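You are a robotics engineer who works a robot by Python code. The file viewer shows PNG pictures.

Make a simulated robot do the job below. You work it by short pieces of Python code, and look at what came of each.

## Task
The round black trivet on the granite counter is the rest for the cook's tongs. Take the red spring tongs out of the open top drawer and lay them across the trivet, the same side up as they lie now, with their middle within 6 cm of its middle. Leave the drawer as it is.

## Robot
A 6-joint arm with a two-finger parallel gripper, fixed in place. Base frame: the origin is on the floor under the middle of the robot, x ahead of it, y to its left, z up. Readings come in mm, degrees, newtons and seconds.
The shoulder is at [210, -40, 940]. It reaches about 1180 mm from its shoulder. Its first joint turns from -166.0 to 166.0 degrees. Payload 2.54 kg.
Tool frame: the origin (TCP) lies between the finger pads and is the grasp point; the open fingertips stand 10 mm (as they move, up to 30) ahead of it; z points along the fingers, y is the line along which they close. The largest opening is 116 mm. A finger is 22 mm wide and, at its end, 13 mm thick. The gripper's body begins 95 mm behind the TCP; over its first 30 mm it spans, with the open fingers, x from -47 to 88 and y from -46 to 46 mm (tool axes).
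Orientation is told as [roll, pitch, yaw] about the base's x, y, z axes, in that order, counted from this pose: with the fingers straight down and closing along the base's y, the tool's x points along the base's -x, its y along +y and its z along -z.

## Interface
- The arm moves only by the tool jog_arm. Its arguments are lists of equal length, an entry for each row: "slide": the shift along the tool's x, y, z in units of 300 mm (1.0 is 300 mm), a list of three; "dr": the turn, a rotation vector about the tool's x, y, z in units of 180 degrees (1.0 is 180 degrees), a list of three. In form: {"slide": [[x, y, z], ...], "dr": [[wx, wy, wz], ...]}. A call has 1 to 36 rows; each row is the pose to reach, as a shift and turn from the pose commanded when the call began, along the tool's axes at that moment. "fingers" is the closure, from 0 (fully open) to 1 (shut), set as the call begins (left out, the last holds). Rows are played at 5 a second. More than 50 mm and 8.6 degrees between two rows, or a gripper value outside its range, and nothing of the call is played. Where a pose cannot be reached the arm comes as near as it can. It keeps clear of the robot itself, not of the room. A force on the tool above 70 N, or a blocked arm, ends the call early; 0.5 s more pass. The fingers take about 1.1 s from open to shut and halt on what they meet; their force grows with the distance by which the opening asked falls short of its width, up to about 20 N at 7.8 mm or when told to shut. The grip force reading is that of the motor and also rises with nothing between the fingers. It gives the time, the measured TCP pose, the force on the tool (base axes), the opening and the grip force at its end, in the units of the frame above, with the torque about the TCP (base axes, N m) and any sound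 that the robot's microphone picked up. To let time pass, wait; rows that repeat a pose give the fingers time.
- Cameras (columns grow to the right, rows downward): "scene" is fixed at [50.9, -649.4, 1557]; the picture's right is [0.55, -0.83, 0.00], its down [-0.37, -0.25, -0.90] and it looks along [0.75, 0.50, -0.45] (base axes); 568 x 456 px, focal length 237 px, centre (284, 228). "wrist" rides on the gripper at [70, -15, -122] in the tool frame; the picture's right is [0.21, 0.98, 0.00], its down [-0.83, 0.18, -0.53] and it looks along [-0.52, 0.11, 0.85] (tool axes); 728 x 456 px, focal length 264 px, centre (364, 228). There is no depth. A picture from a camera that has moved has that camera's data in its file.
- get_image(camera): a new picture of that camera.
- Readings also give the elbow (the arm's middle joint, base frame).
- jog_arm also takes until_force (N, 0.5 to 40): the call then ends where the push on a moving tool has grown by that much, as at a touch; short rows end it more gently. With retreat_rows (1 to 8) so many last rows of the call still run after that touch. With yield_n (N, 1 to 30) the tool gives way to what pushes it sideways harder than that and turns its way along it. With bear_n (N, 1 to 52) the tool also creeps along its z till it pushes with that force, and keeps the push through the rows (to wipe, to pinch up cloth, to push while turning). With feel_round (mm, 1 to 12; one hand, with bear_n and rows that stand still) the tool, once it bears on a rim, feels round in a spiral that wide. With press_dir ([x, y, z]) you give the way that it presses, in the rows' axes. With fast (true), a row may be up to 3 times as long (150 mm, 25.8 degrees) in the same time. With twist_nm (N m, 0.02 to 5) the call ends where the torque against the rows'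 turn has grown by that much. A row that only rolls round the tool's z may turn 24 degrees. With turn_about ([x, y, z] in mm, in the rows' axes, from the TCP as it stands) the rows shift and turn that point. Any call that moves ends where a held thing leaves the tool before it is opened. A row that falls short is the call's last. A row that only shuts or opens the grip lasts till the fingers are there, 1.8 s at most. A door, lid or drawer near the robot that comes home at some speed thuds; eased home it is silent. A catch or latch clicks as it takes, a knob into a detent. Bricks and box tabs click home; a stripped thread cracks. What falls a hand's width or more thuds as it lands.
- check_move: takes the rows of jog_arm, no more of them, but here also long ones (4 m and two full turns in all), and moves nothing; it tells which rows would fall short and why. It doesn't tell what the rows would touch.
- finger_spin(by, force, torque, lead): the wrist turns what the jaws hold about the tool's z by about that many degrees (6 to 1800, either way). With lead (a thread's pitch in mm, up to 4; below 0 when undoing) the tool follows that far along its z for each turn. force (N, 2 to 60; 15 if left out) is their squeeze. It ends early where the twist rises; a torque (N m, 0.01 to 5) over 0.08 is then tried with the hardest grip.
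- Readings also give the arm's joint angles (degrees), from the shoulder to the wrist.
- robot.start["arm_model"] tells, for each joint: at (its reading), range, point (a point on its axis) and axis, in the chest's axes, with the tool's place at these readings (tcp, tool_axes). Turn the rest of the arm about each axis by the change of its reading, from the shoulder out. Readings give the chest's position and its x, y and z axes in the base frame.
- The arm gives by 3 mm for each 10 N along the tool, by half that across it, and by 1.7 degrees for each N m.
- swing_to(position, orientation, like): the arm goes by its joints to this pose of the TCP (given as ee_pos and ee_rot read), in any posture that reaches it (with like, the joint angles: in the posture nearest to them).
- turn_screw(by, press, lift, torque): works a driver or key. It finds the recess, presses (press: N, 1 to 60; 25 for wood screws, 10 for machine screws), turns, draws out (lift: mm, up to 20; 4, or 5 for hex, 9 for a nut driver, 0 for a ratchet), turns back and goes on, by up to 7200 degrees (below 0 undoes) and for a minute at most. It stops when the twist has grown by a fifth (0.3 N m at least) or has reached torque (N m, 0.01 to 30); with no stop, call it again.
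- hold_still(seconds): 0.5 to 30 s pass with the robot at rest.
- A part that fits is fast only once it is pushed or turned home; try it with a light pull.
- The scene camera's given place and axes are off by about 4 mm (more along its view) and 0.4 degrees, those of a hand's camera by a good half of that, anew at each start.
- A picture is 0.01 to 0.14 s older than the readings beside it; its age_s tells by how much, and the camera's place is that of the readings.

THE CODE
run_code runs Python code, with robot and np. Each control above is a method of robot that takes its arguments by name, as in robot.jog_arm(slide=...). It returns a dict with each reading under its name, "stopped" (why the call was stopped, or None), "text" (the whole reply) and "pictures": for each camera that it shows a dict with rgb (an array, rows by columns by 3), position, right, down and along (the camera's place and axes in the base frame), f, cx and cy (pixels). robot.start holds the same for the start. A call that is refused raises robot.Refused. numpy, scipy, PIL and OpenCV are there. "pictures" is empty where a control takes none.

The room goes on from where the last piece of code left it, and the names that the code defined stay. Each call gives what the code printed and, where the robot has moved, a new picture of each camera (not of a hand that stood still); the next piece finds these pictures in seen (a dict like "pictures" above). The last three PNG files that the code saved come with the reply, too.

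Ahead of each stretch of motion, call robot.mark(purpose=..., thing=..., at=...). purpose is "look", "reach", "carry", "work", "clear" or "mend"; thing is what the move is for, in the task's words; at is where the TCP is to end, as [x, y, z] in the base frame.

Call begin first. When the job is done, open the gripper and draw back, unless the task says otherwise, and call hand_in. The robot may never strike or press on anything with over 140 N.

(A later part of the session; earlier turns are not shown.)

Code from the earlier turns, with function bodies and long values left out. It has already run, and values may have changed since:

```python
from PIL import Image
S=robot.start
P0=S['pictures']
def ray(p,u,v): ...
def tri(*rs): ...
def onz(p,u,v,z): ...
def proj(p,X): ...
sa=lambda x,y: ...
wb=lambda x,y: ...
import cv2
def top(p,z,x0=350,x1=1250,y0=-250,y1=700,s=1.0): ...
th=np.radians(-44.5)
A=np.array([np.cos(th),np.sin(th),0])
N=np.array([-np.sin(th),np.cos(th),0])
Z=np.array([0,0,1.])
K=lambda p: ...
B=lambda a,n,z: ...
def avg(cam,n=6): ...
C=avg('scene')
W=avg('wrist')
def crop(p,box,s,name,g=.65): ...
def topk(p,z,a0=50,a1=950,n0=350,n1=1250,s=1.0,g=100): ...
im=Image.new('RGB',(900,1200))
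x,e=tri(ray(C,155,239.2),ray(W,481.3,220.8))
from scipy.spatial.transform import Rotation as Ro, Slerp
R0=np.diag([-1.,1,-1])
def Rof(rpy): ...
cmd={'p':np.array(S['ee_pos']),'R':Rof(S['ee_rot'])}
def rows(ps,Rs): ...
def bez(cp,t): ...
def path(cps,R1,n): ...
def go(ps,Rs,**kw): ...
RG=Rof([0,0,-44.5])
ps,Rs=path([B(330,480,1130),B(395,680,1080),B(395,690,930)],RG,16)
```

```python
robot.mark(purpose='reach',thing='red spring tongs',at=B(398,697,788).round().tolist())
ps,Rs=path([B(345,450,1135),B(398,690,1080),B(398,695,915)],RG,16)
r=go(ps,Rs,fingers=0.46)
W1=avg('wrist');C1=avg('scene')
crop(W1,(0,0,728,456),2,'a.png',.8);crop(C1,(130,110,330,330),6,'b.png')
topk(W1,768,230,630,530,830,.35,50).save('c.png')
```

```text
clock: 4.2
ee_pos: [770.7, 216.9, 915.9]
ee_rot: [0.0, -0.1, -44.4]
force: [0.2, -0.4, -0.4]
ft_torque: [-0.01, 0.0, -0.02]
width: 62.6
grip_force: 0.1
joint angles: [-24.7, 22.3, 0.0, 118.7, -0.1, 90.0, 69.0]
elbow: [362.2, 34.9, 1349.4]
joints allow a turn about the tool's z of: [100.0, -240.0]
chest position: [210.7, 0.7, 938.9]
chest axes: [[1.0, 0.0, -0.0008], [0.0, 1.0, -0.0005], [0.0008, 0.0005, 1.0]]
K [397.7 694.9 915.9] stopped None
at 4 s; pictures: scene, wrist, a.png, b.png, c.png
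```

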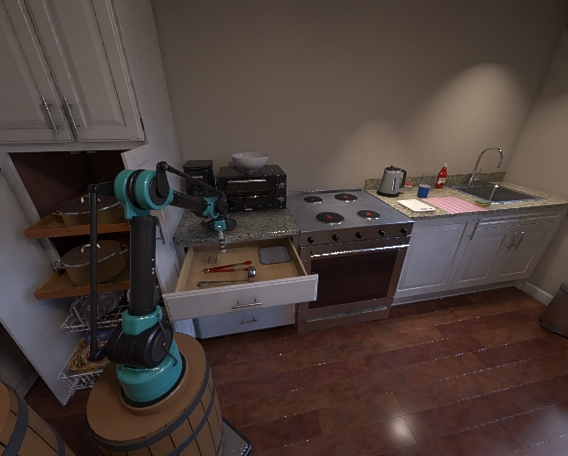

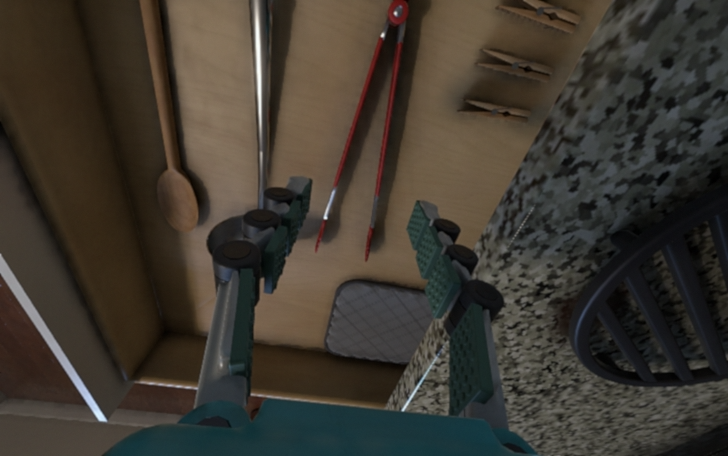

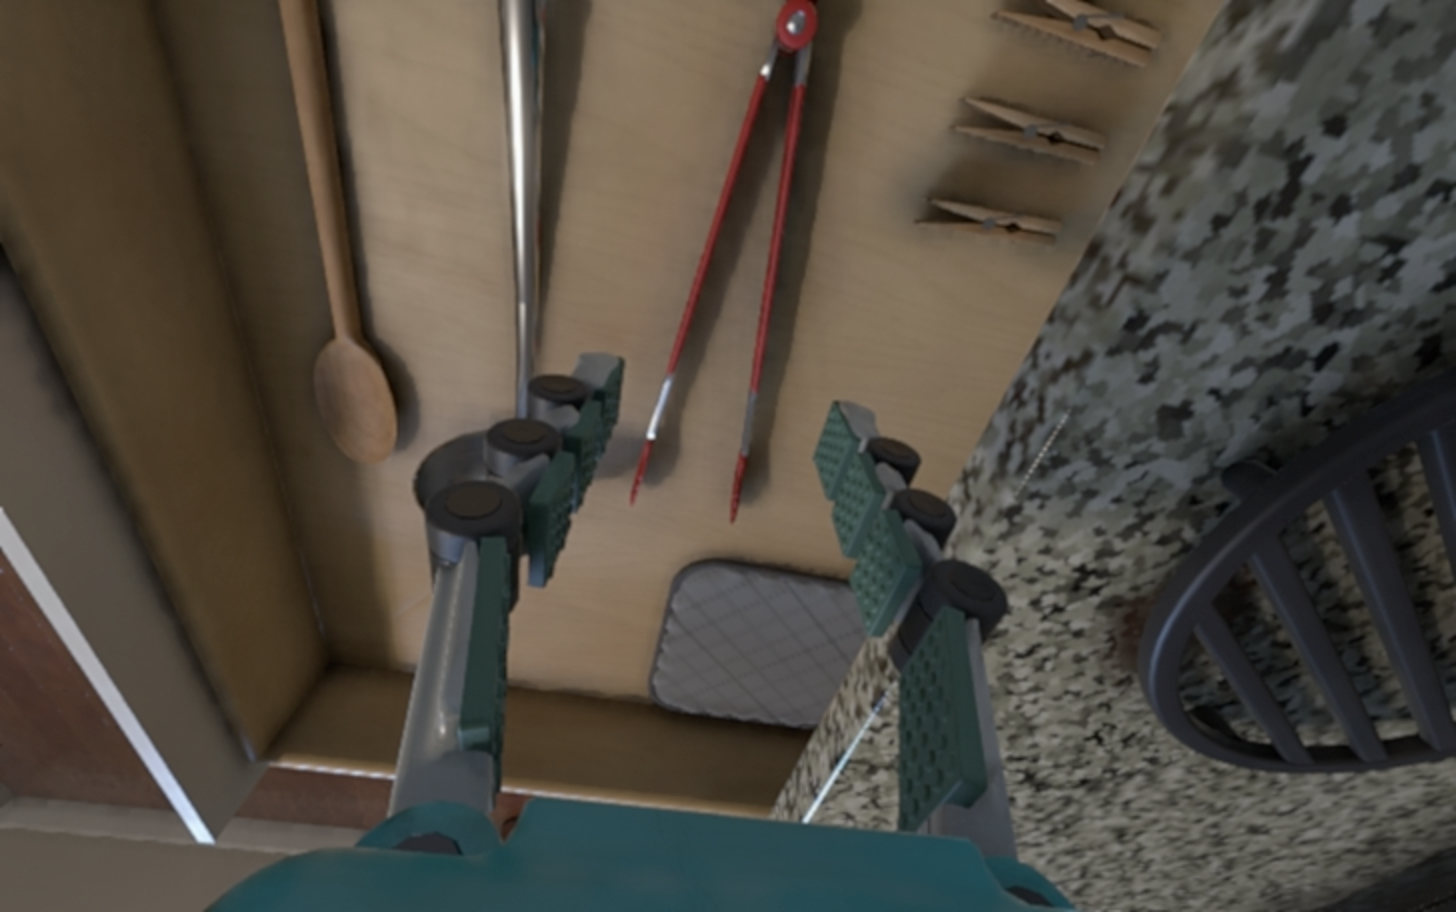

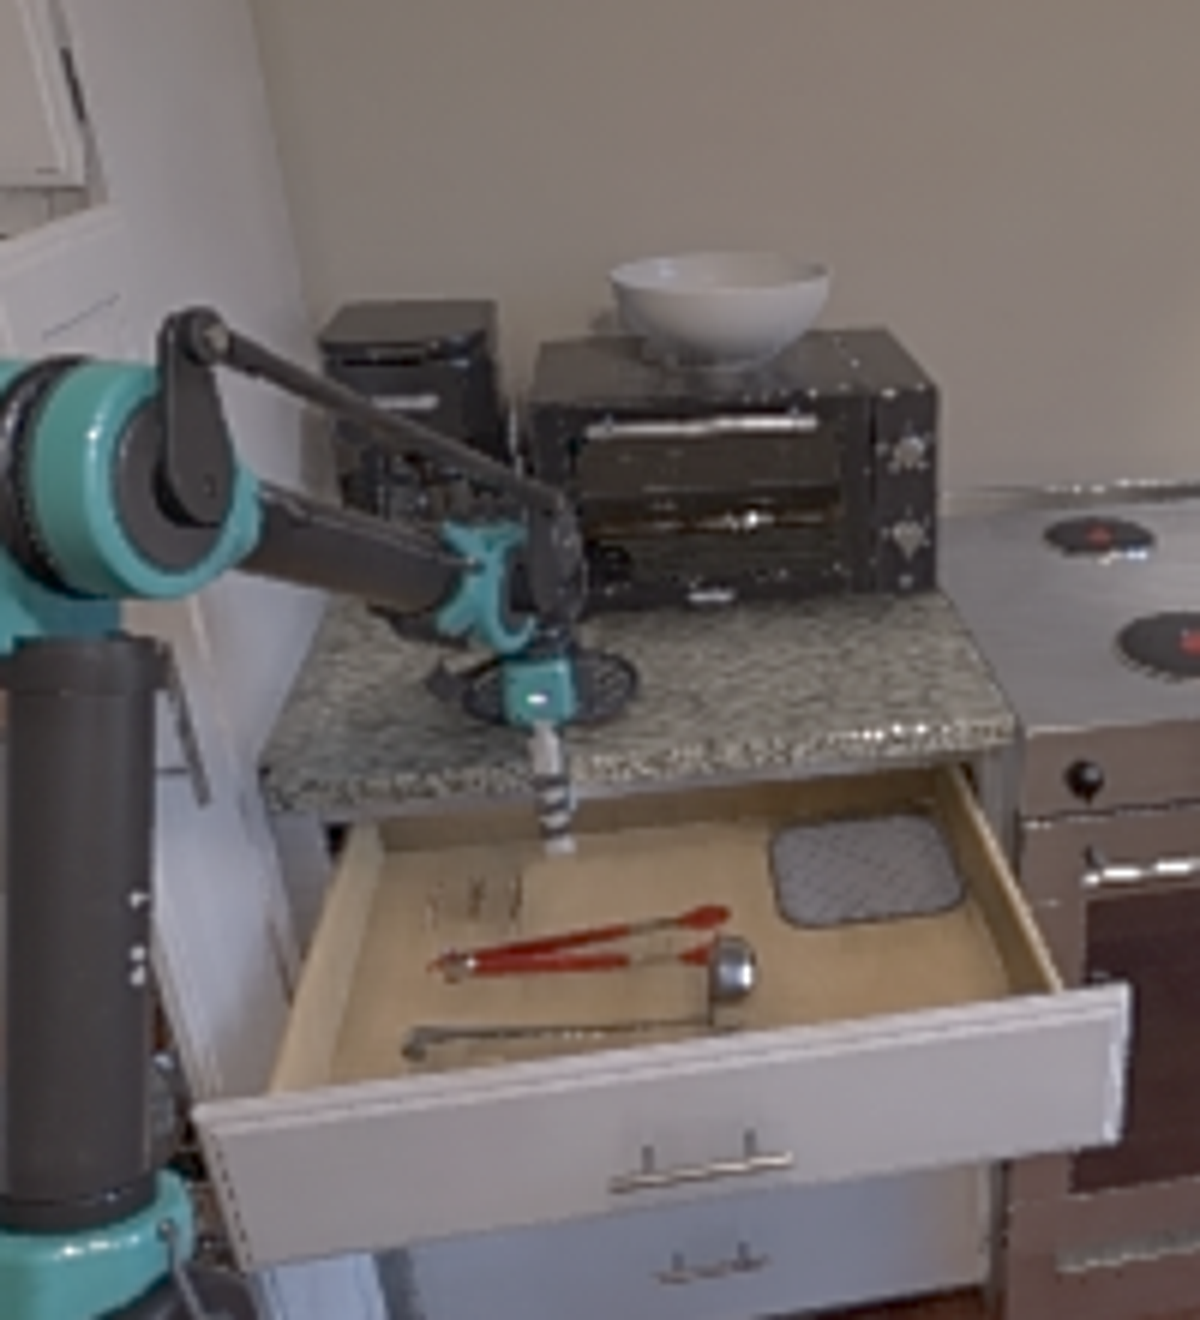

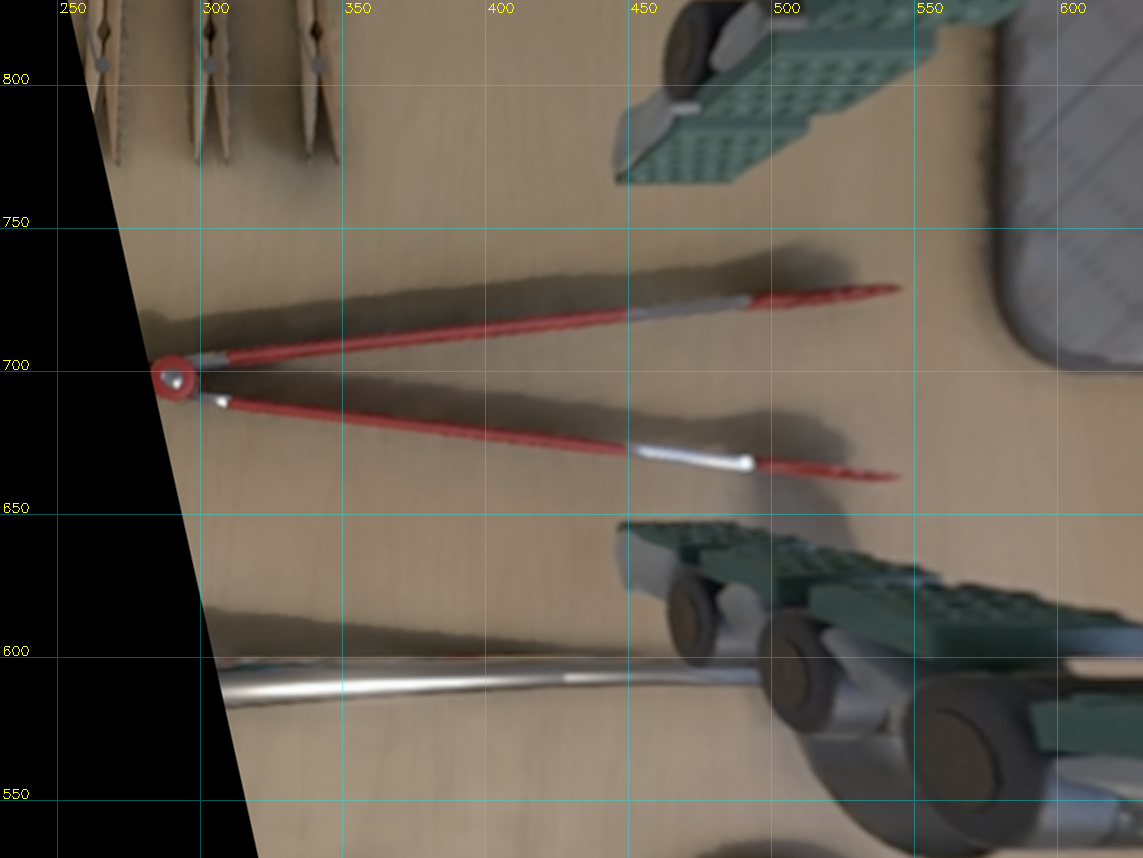

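```python
h=lambda x,y:(x/2,y/2)
pr={'hinge top':(wb(771,355),h(796,24)),'tipF':(wb(382,617),h(733,521)),'tipN':(wb(296,537),h(632,503)),'redendF':(wb(520,527),h(753,393)),'redendN':(wb(460,462),h(670,376)),'peg1':(wb(803,540),h(997,222)),'peg2':(wb(870,508),h(1030,131)),'holder corner':(wb(258,620),h(683,568))}
for k,(a,b) in pr.items():
    x,e=tri(ray(W,*a),ray(W1,*b));print(k,K(x),e)
def intool(p,r,u,v,axis,val):
    R=Rof(r['ee_rot']);o,d=ray(p,u,v);o=R.T@(o-np.array(r['ee_pos']));d=R.T@d
    return o+d*(val-o[axis])/d[axis]
print('tip',intool(W1,r,*h(835,401),0,11),intool(W1,r,*h(624,357),0,11),intool(W1,r,*h(835,401),1,31.3),intool(W1,r,*h(813,457),1,31.3))
print('tip0',intool(W,S,*h(933,446),0,11),intool(W,S,*h(933,446),1,58),intool(W,S,*h(509,362),0,11))
print('knuckle',intool(W1,r,*h(473,503),0,13),intool(W1,r,*h(970,585),0,13),'open',intool(W,S,*h(213,553),0,13),intool(W,S,*h(1165,693),0,13))
print('base',intool(W1,r,*h(428,858),0,22),intool(W1,r,*h(1025,905),0,22))
im=Image.new('RGB',(1200,1200))
for i,z in enumerate((930,940)):
    for j,p in enumerate((W,W1)): im.paste(topk(p,z,280,520,790,1030,.4,20),(600*j,600*i))
im.save('a.png')
im=Image.new('RGB',(1300,1300))
for j,p in enumerate((W,W1)): im.paste(topk(p,756,200,850,600,925,.5,50),(0,650*j))
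im.save('b.png')
crop(C1,(195,250,265,290),18,'c.png')
```

```text
hinge top [290.3 697.8 772.3] [np.float64(1.0), np.float64(1.0)]
tipF [541.2 729.1 770.2] [np.float64(0.1), np.float64(0.1)]
tipN [540.7 663.4 771.3] [np.float64(0.4), np.float64(0.4)]
redendF [448.4 720.2 768.6] [np.float64(2.0), np.float64(2.0)]
redendN [449.3 673.2 766.7] [np.float64(1.8), np.float64(1.8)]
peg1 [340.6 820.1 748.1] [np.float64(0.1), np.float64(0.1)]
peg2 [300.9 815.4 752.3] [np.float64(1.3), np.float64(1.3)]
holder corner [612.6 707.  749.3] [np.float64(1.7), np.float64(1.7)]
tip [11.  27.6 13. ] [ 11.  -32.   13.5] [ 6.1 31.3 24.3] [-15.7  31.3  25.8]
tip0 [11.  53.6 -0.9] [ 7.2 58.   6.8] [ 11.  -56.9  -0.6]
knuckle [ 13.  -43.4 -56.9] [ 13.   38.7 -56.5] open [ 13.  -67.8 -72.6] [ 13.   65.4 -72.5]
base [  22.   -27.1 -104.7] [  22.    19.2 -104.2]
at 4 s; pictures: a.png, b.png, c.png
```

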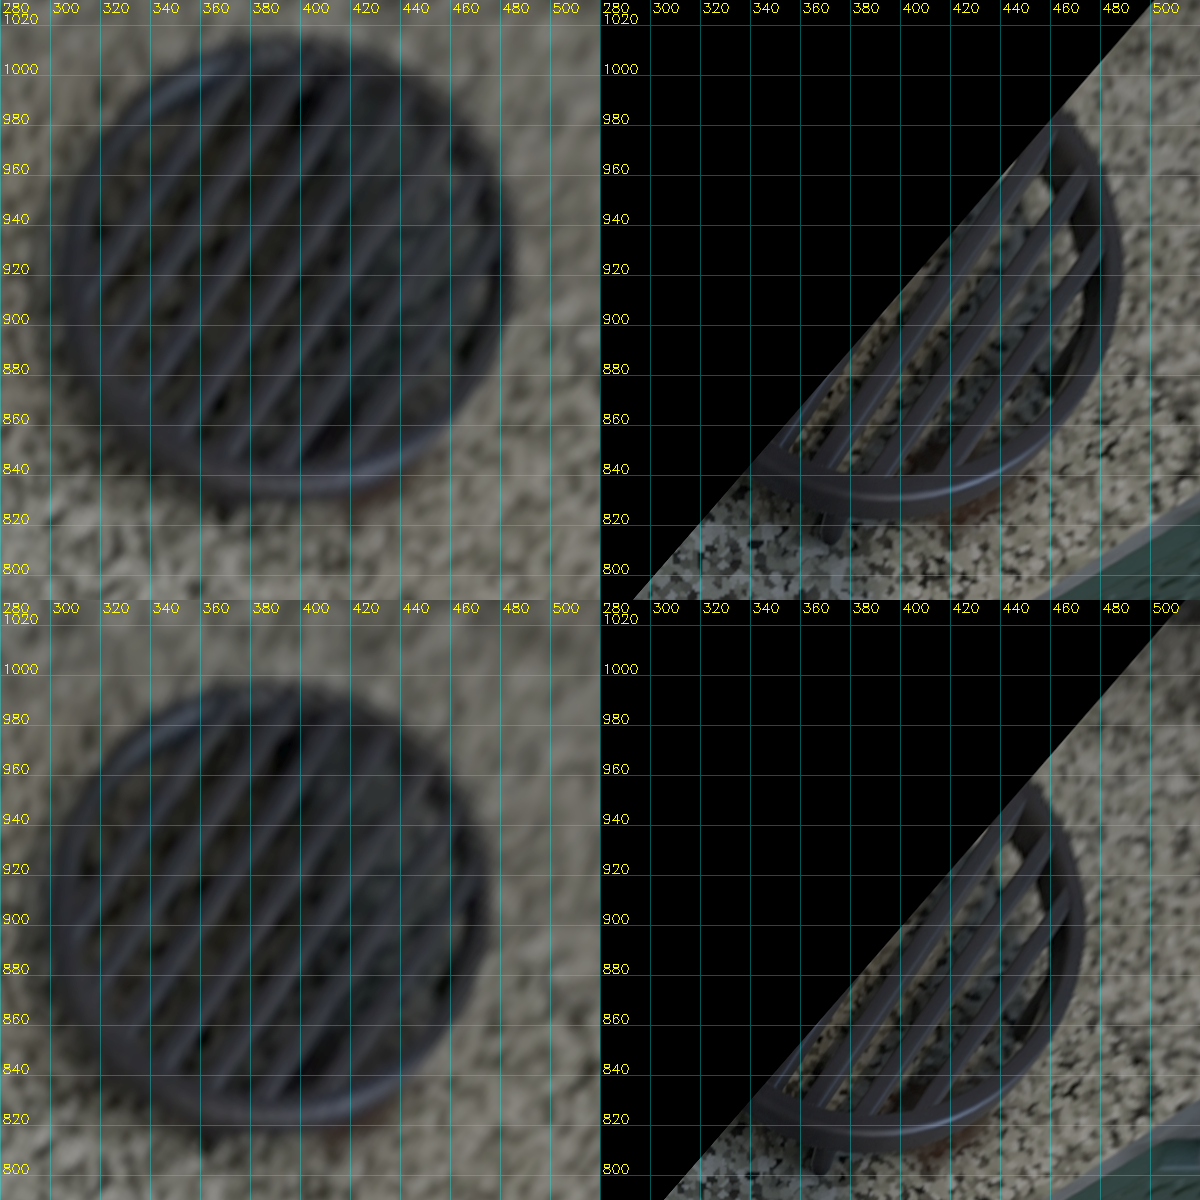

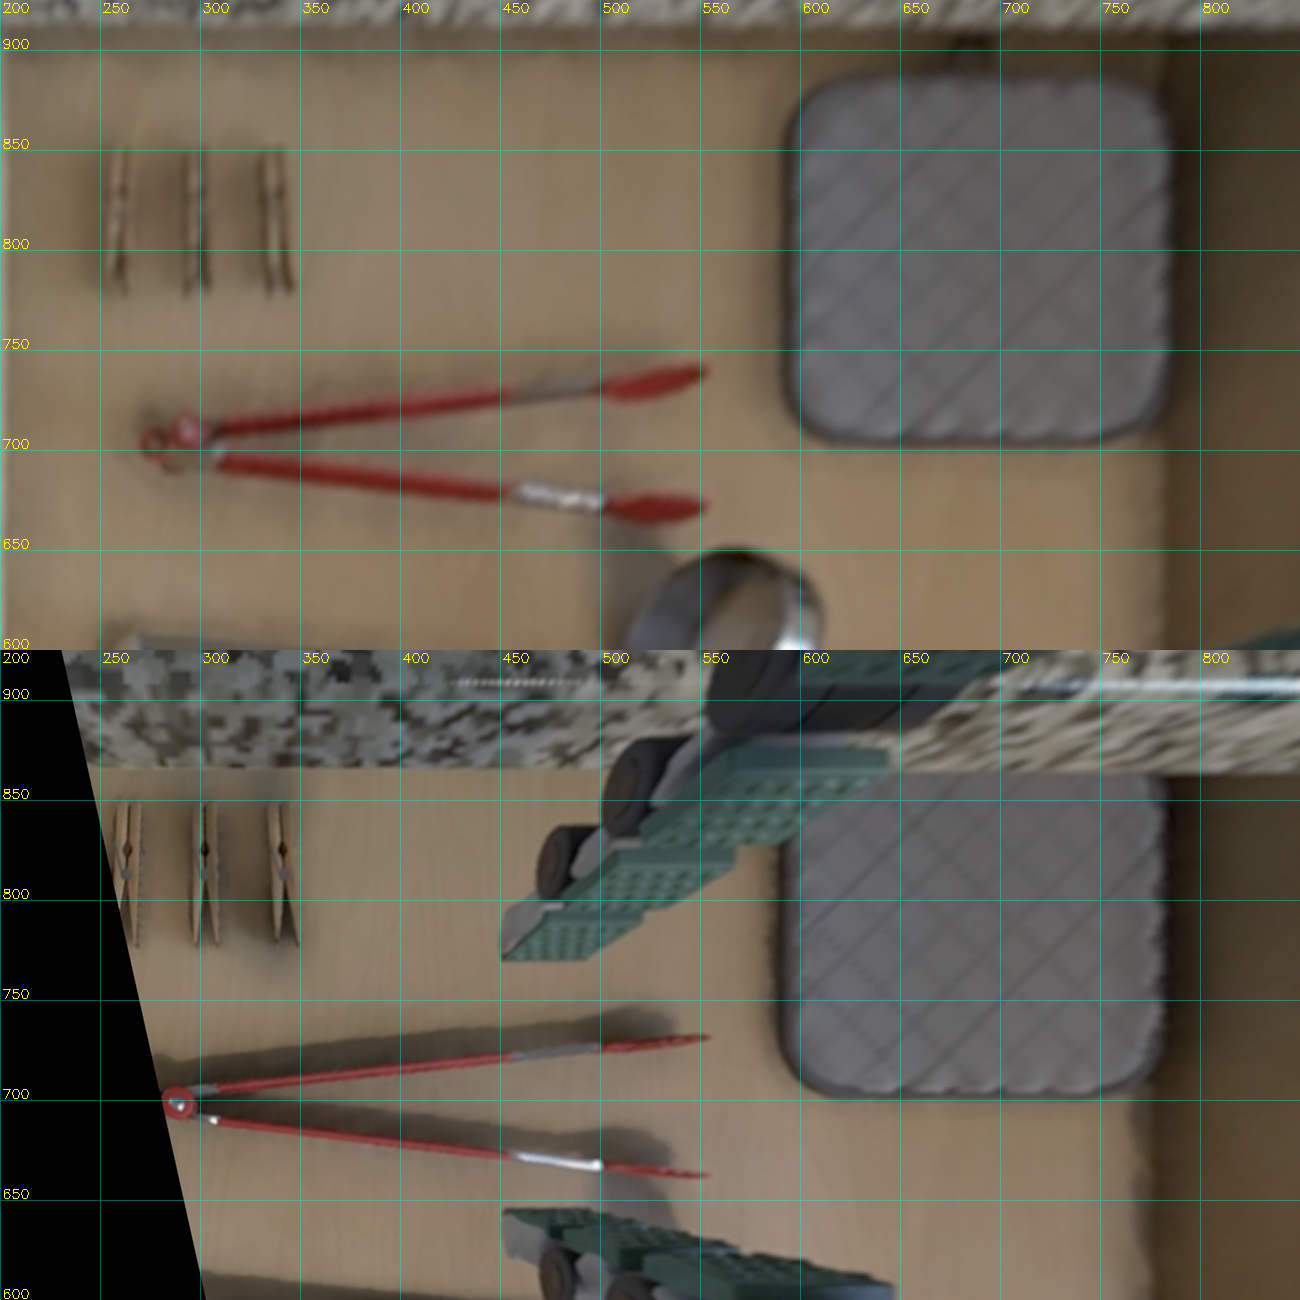

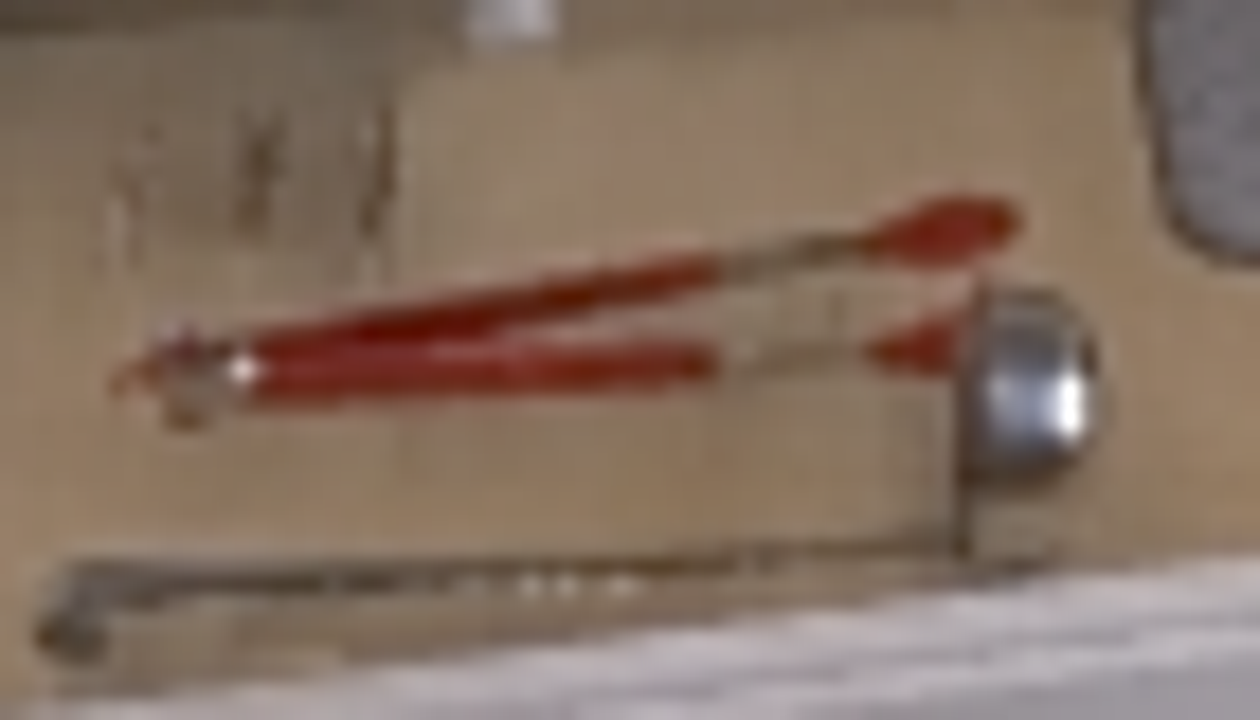

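```python
ps,Rs=path([B(398,699,860),B(398,698.5,786)],RG,10)
r=go(ps,Rs)
W2=avg('wrist');C2=avg('scene');r2=r
crop(W2,(164,0,564,400),3,'a.png',.8);crop(C2,(190,220,270,290),14,'b.png')
im=Image.new('RGB',(1200,1200))
for j,p in enumerate((W1,W2)): im.paste(topk(p,766,320,560,640,760,.2,20),(0,600*j))
im.save('c.png')
```

```text
clock: 6.7
ee_pos: [772.9, 218.9, 787.5]
ee_rot: [0.0, -0.1, -44.4]
force: [1.0, -1.0, 0.0]
ft_torque: [0.01, 0.03, 0.01]
width: 62.6
grip_force: 0.0
joint angles: [-24.7, 32.7, 0.0, 135.3, -0.1, 90.0, 69.0]
elbow: [427.9, 61.9, 1315.9]
joints allow a turn about the tool's z of: [100.0, -240.0]
chest position: [210.8, 0.8, 938.9]
chest axes: [[1.0, 0.0, -0.0009], [0.0, 1.0, -0.0005], [0.0009, 0.0005, 1.0]]
K [397.8 697.9 787.5] stopped None
at 7 s; pictures: scene, wrist, a.png, b.png, c.png
```

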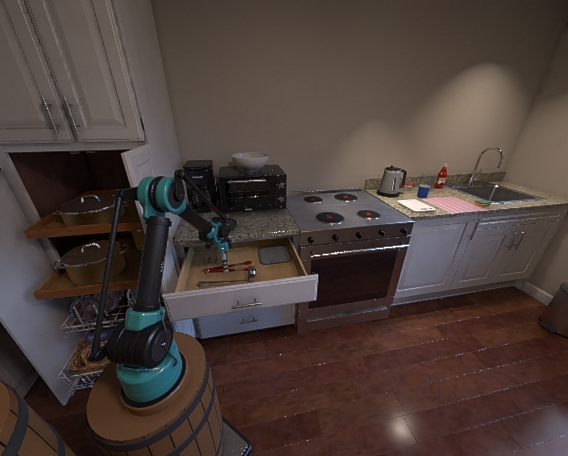

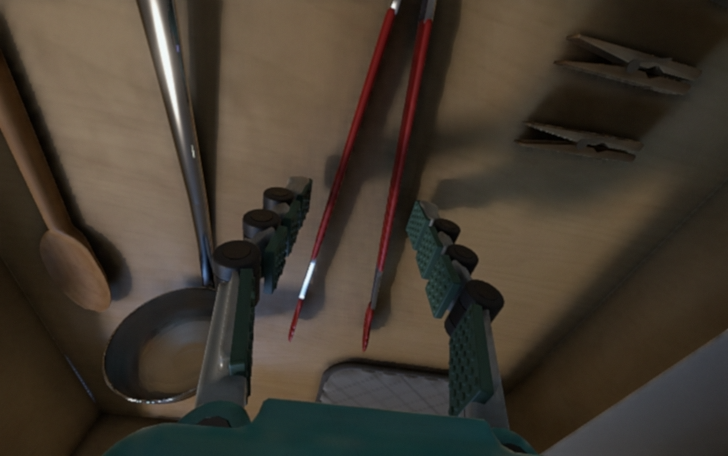

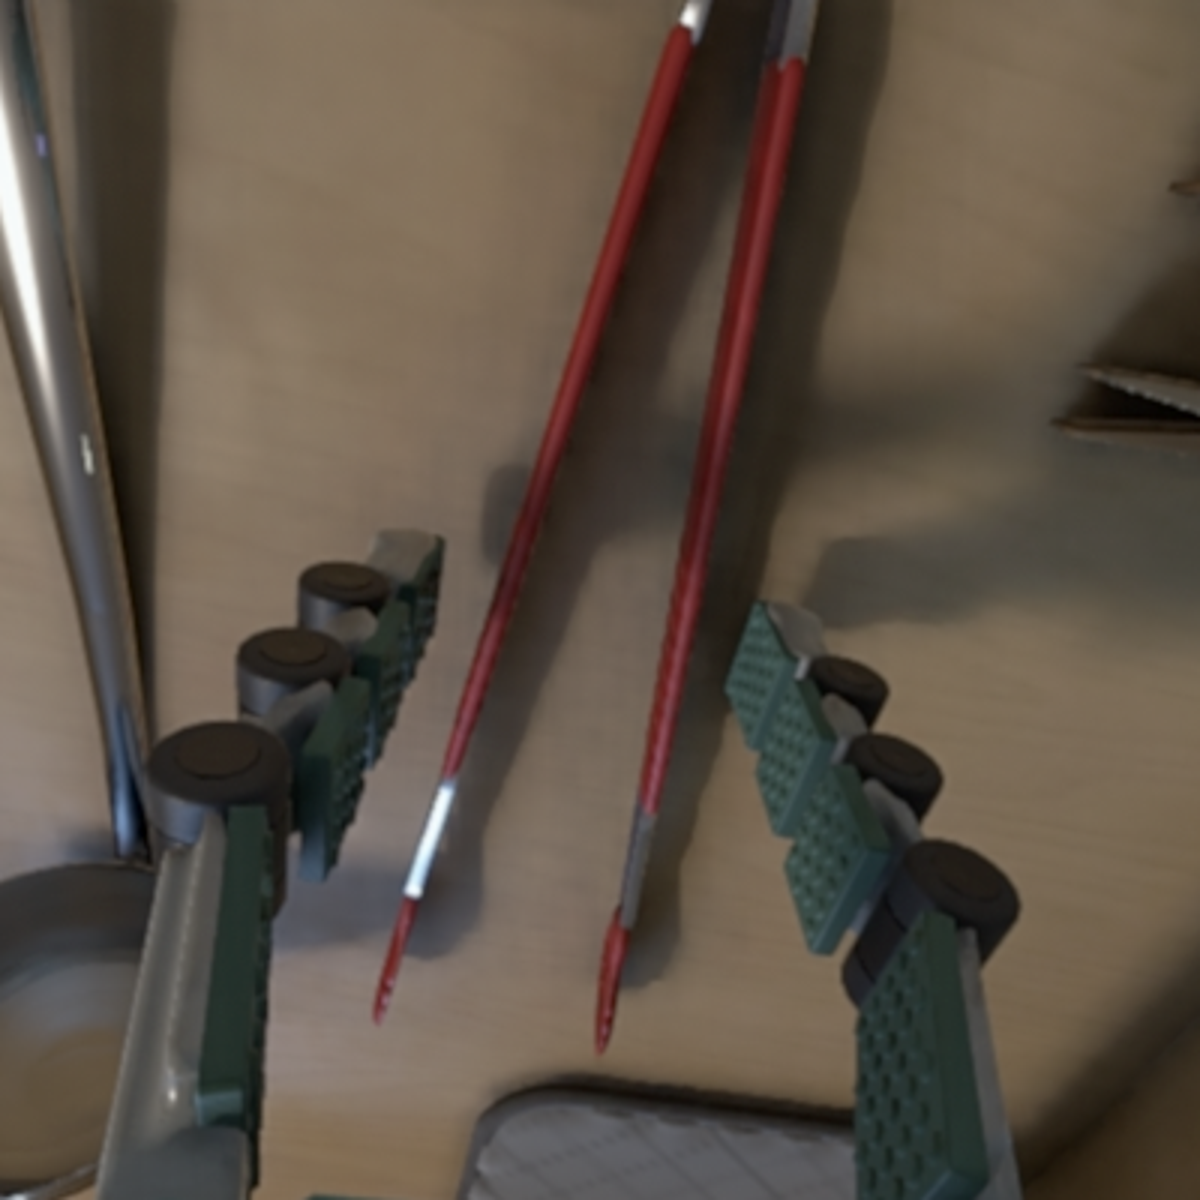

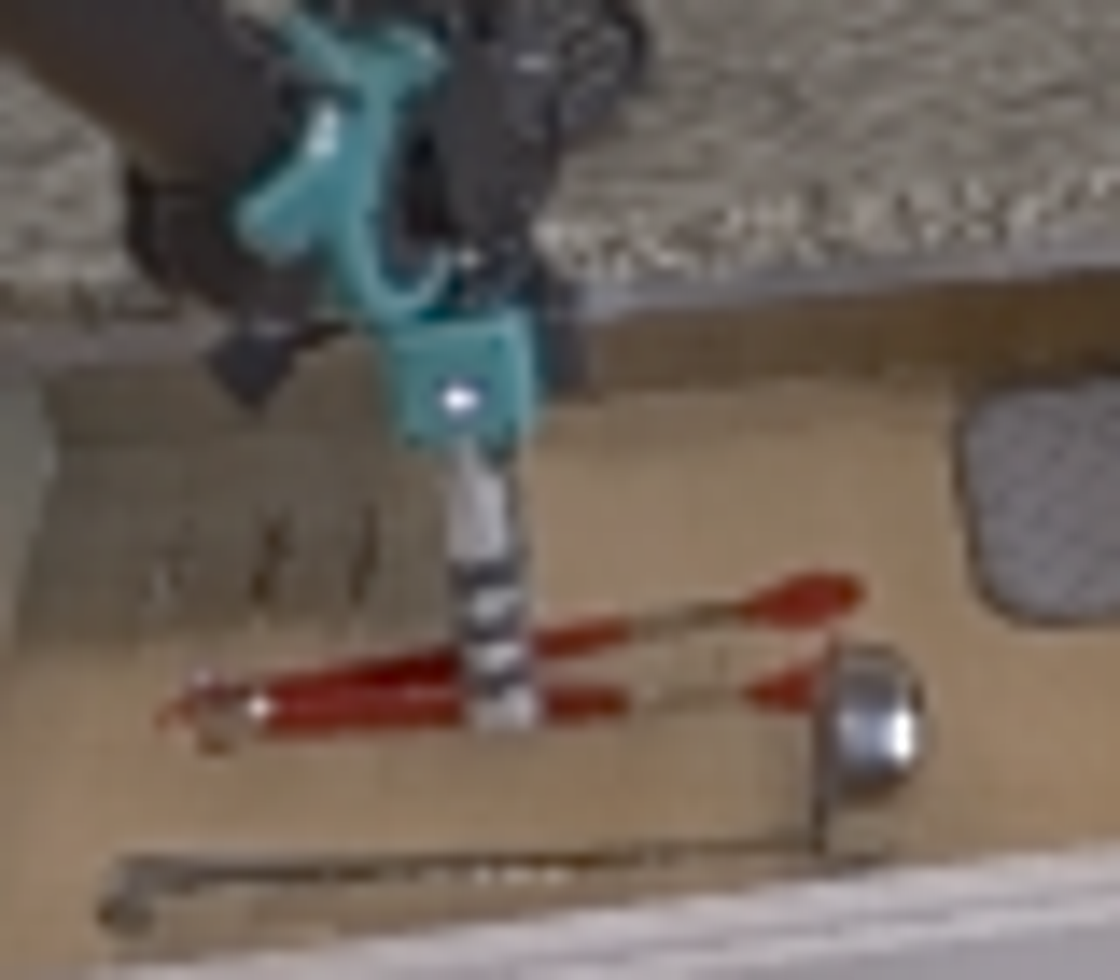

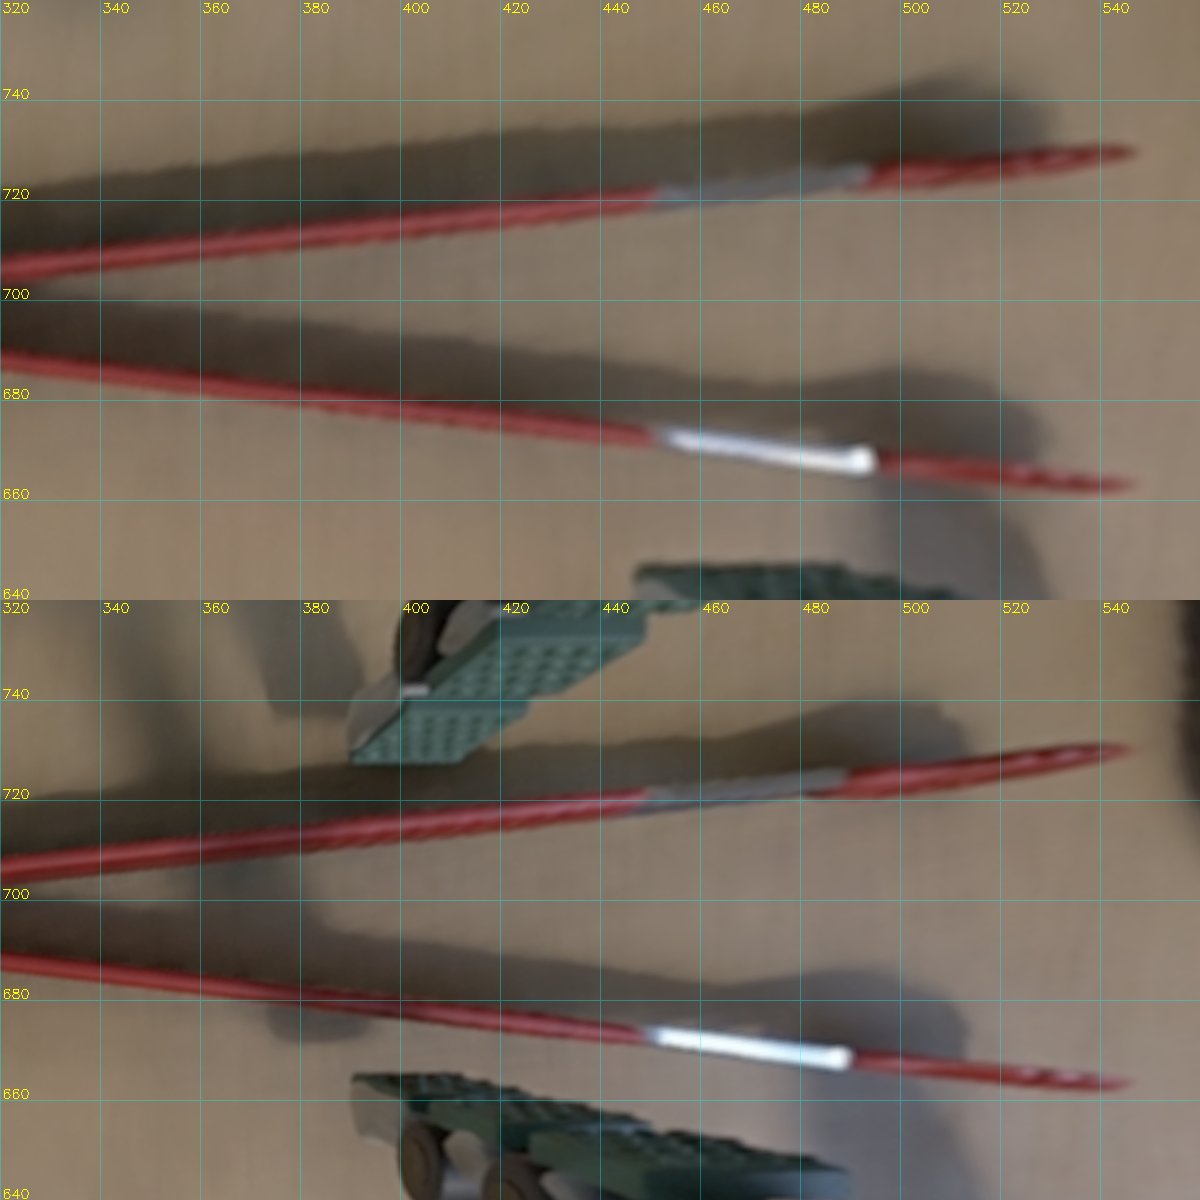

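```python
def rect(p,z,a0,a1,n0,n1,s=.5):
    xs=np.arange(a0,a1,s);ys=np.arange(n1,n0,-s)
    X,Y=np.meshgrid(xs,ys);D=X[...,None]*A+Y[...,None]*N+z*Z-p['position']
    w=D@p['along'];u=p['cx']+p['f']*(D@p['right'])/w-.5;v=p['cy']+p['f']*(D@p['down'])/w-.5
    return cv2.remap(p['rgb'].astype('f4'),u.astype('f4'),v.astype('f4'),cv2.INTER_CUBIC)
def hp(im,red=False):
    g=np.log(im.mean(2).clip(1)) if not red else (im[...,0]-im[...,1])/(im.sum(2)+1)
    g=cv2.GaussianBlur(g,(0,0),2)-cv2.GaussianBlur(g,(0,0),10);g-=g.mean();return g/np.linalg.norm(g)
for nm,bx,red in [('peg1',(325,355,770,860),0),('peg2',(292,315,770,860),0),('holder',(575,640,700,760),0),('spoon',(440,560,470,530),0),('floor',(300,360,615,670),0),('floor2',(330,420,520,560),0),('heads',(480,560,655,740),1),('redend',(430,470,662,726),1),('redstart',(303,330,680,715),1)]:
    zs=np.arange(730,785,.5);sc=[(hp(rect(W1,z,*bx),red)*hp(rect(W2,z,*bx),red)).sum() for z in zs]
    print(nm,zs[np.argmax(sc)],round(float(max(sc)),2))
w2=lambda x,y:(164+x/3,y/3)
for k,(a,b,c,d) in {'tipF':(wb(382,617),h(733,521),w2(601,1053),sa(712,503)),'redendF':(wb(520,527),h(753,393),w2(648,812),sa(592,526)),'redendN':(wb(460,462),h(670,376),w2(451,779),sa(592,560))}.items():
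    x,e=tri(ray(W,*a),ray(W1,*b),ray(W2,*c));print(k,K(x),e)
    x,e=tri(ray(W1,*b),ray(W2,*c));print(k,K(x),e)
im=Image.new('RGB',(1400,1300))
for j,p in enumerate((W1,W2)): im.paste(topk(p,748,270,650,470,870,.55,50),(700*j,0))
im.crop((0,0,1400,730)).save('a.png')
# scene: height of near fingertip end and of tongs' arm edges, on their own vertical planes
def onn(p,u,v,n):
    o,d=ray(p,u,v);return K(o+d*(n-o@N)/(d@N))
s2=lambda x,y:(190+x/14,220+y/14)
print('finger tip outer',onn(C2,*s2(503,733),697.9-31.3-12))
print('near arm top/bot',onn(C2,*s2(570,688),675),onn(C2,*s2(570,721),673),onn(C2,*s2(430,693),683),onn(C2,*s2(430,728),681))
print('far head top/bot',onn(C2,*s2(820,572),727),onn(C2,*s2(815,623),727))
print('hinge top/bot',onn(C2,*s2(203,680),698),onn(C2,*s2(215,750),690))
```

```text
peg1 730.0 0.64
peg2 755.0 0.69
holder 742.5 0.89
spoon 750.5 0.65
floor 768.0 0.01
floor2 765.0 0.36
heads 757.0 0.93
redend 759.0 0.98
redstart 768.0 0.95
tipF [542.7 729.9 767.9] [np.float64(0.5), np.float64(0.6), np.float64(0.5)]
tipF [544.6 730.1 766.1] [np.float64(0.2), np.float64(0.2)]
redendF [448.8 720.6 766.9] [np.float64(1.8), np.float64(2.3), np.float64(0.9)]
redendF [454.8 721.8 758.8] [np.float64(0.5), np.float64(0.5)]
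redendN [449.6 673.4 765.8] [np.float64(1.6), np.float64(2.0), np.float64(0.4)]
redendN [455.  672.8 758.8] [np.float64(0.2), np.float64(0.2)]
finger tip outer [397.4 654.6 772.1]
near arm top/bot [423.2 675.  774.8] [421.8 673.  760.6] [369.5 683.  774.8] [367.8 681.  759.6]
far head top/bot [525.1 727.  780.5] [521.4 727.  755.6]
hinge top/bot [283.8 698.  783.1] [285.  690.  755.2]
at 7 s; pictures: a.png
```

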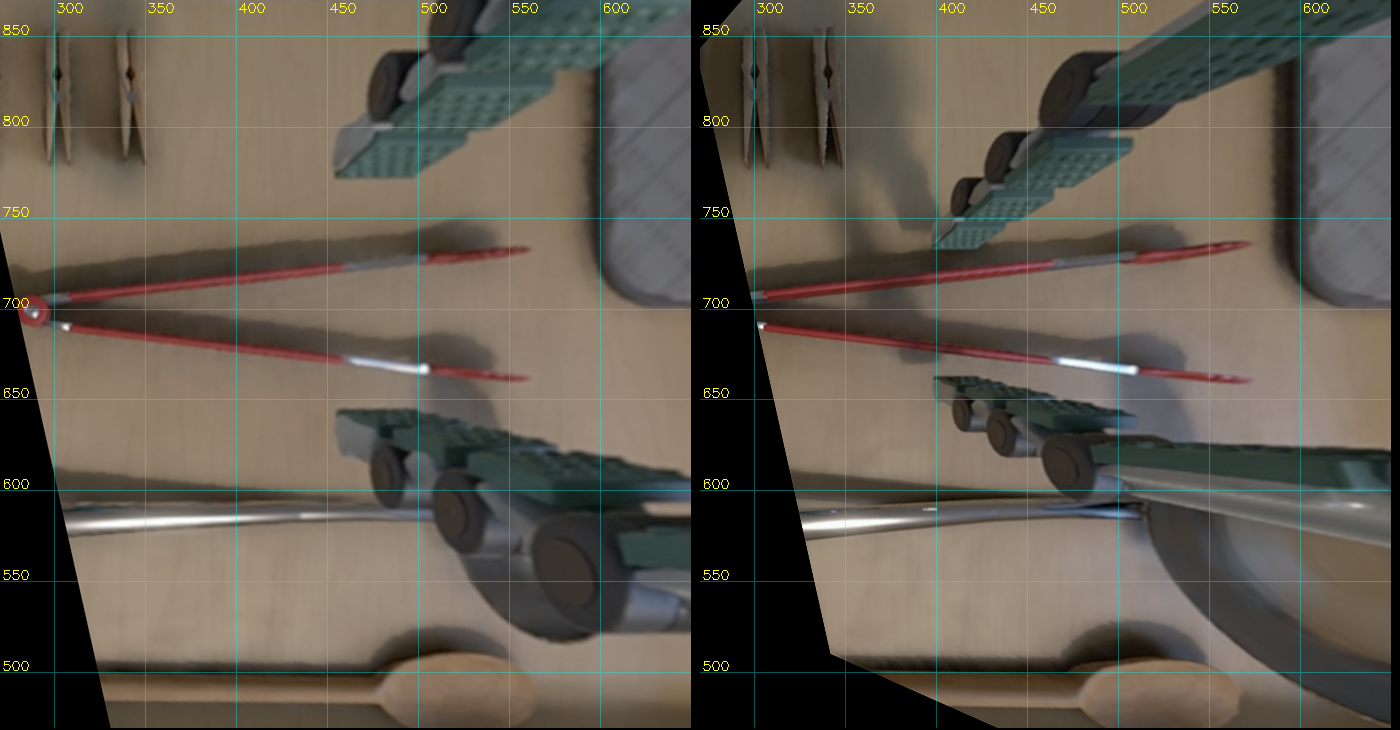

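```python
robot.mark(purpose='reach',thing='red spring tongs',at=B(398,698.5,775).round().tolist())
ps,Rs=path([B(398,698.6,774.8)],RG,3)
r=go(ps,Rs)
assert abs(r['force'][2])<4
r=go([cmd['p']]*3,[RG]*3,fingers=1.0)
W3=avg('wrist');C3=avg('scene');r3=r
crop(W3,(164,0,564,400),3,'a.png',.8);crop(C3,(190,220,270,290),14,'b.png')
```

```text
clock: 7.6
ee_pos: [772.9, 218.2, 775.2]
ee_rot: [0.0, -0.1, -44.4]
force: [0.5, -0.8, -0.5]
ft_torque: [0.0, 0.04, -0.02]
width: 62.6
grip_force: 0.1
joint angles: [-24.7, 33.8, 0.0, 136.7, -0.1, 90.0, 69.1]
elbow: [436.9, 65.4, 1308.2]
joints allow a turn about the tool's z of: [100.0, -240.0]
chest position: [210.8, 0.8, 938.9]
chest axes: [[1.0, 0.0, -0.0009], [0.0, 1.0, -0.0005], [0.0009, 0.0005, 1.0]]
K [398.3 697.4 775.2] stopped None
clock: 9.9
ee_pos: [773.0, 217.8, 774.8]
ee_rot: [0.0, 0.0, -44.4]
force: [-0.9, -0.4, 0.5]
mean force: [0.26, 0.13, 0.22]
ft_torque: [0.01, 0.03, -0.01]
width: 12.6
grip_force: 19.8
joint angles: [-24.7, 33.8, 0.0, 136.8, -0.1, 90.0, 69.0]
elbow: [435.1, 63.9, 1308.7]
joints allow a turn about the tool's z of: [100.0, -240.0]
chest position: [210.8, 0.8, 938.9]
chest axes: [[1.0, 0.0, -0.0009], [0.0, 1.0, -0.0005], [0.0009, 0.0005, 1.0]]
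K [398.7 697.1 774.8] stopped None
at 10 s; pictures: scene, wrist, a.png, b.png
```

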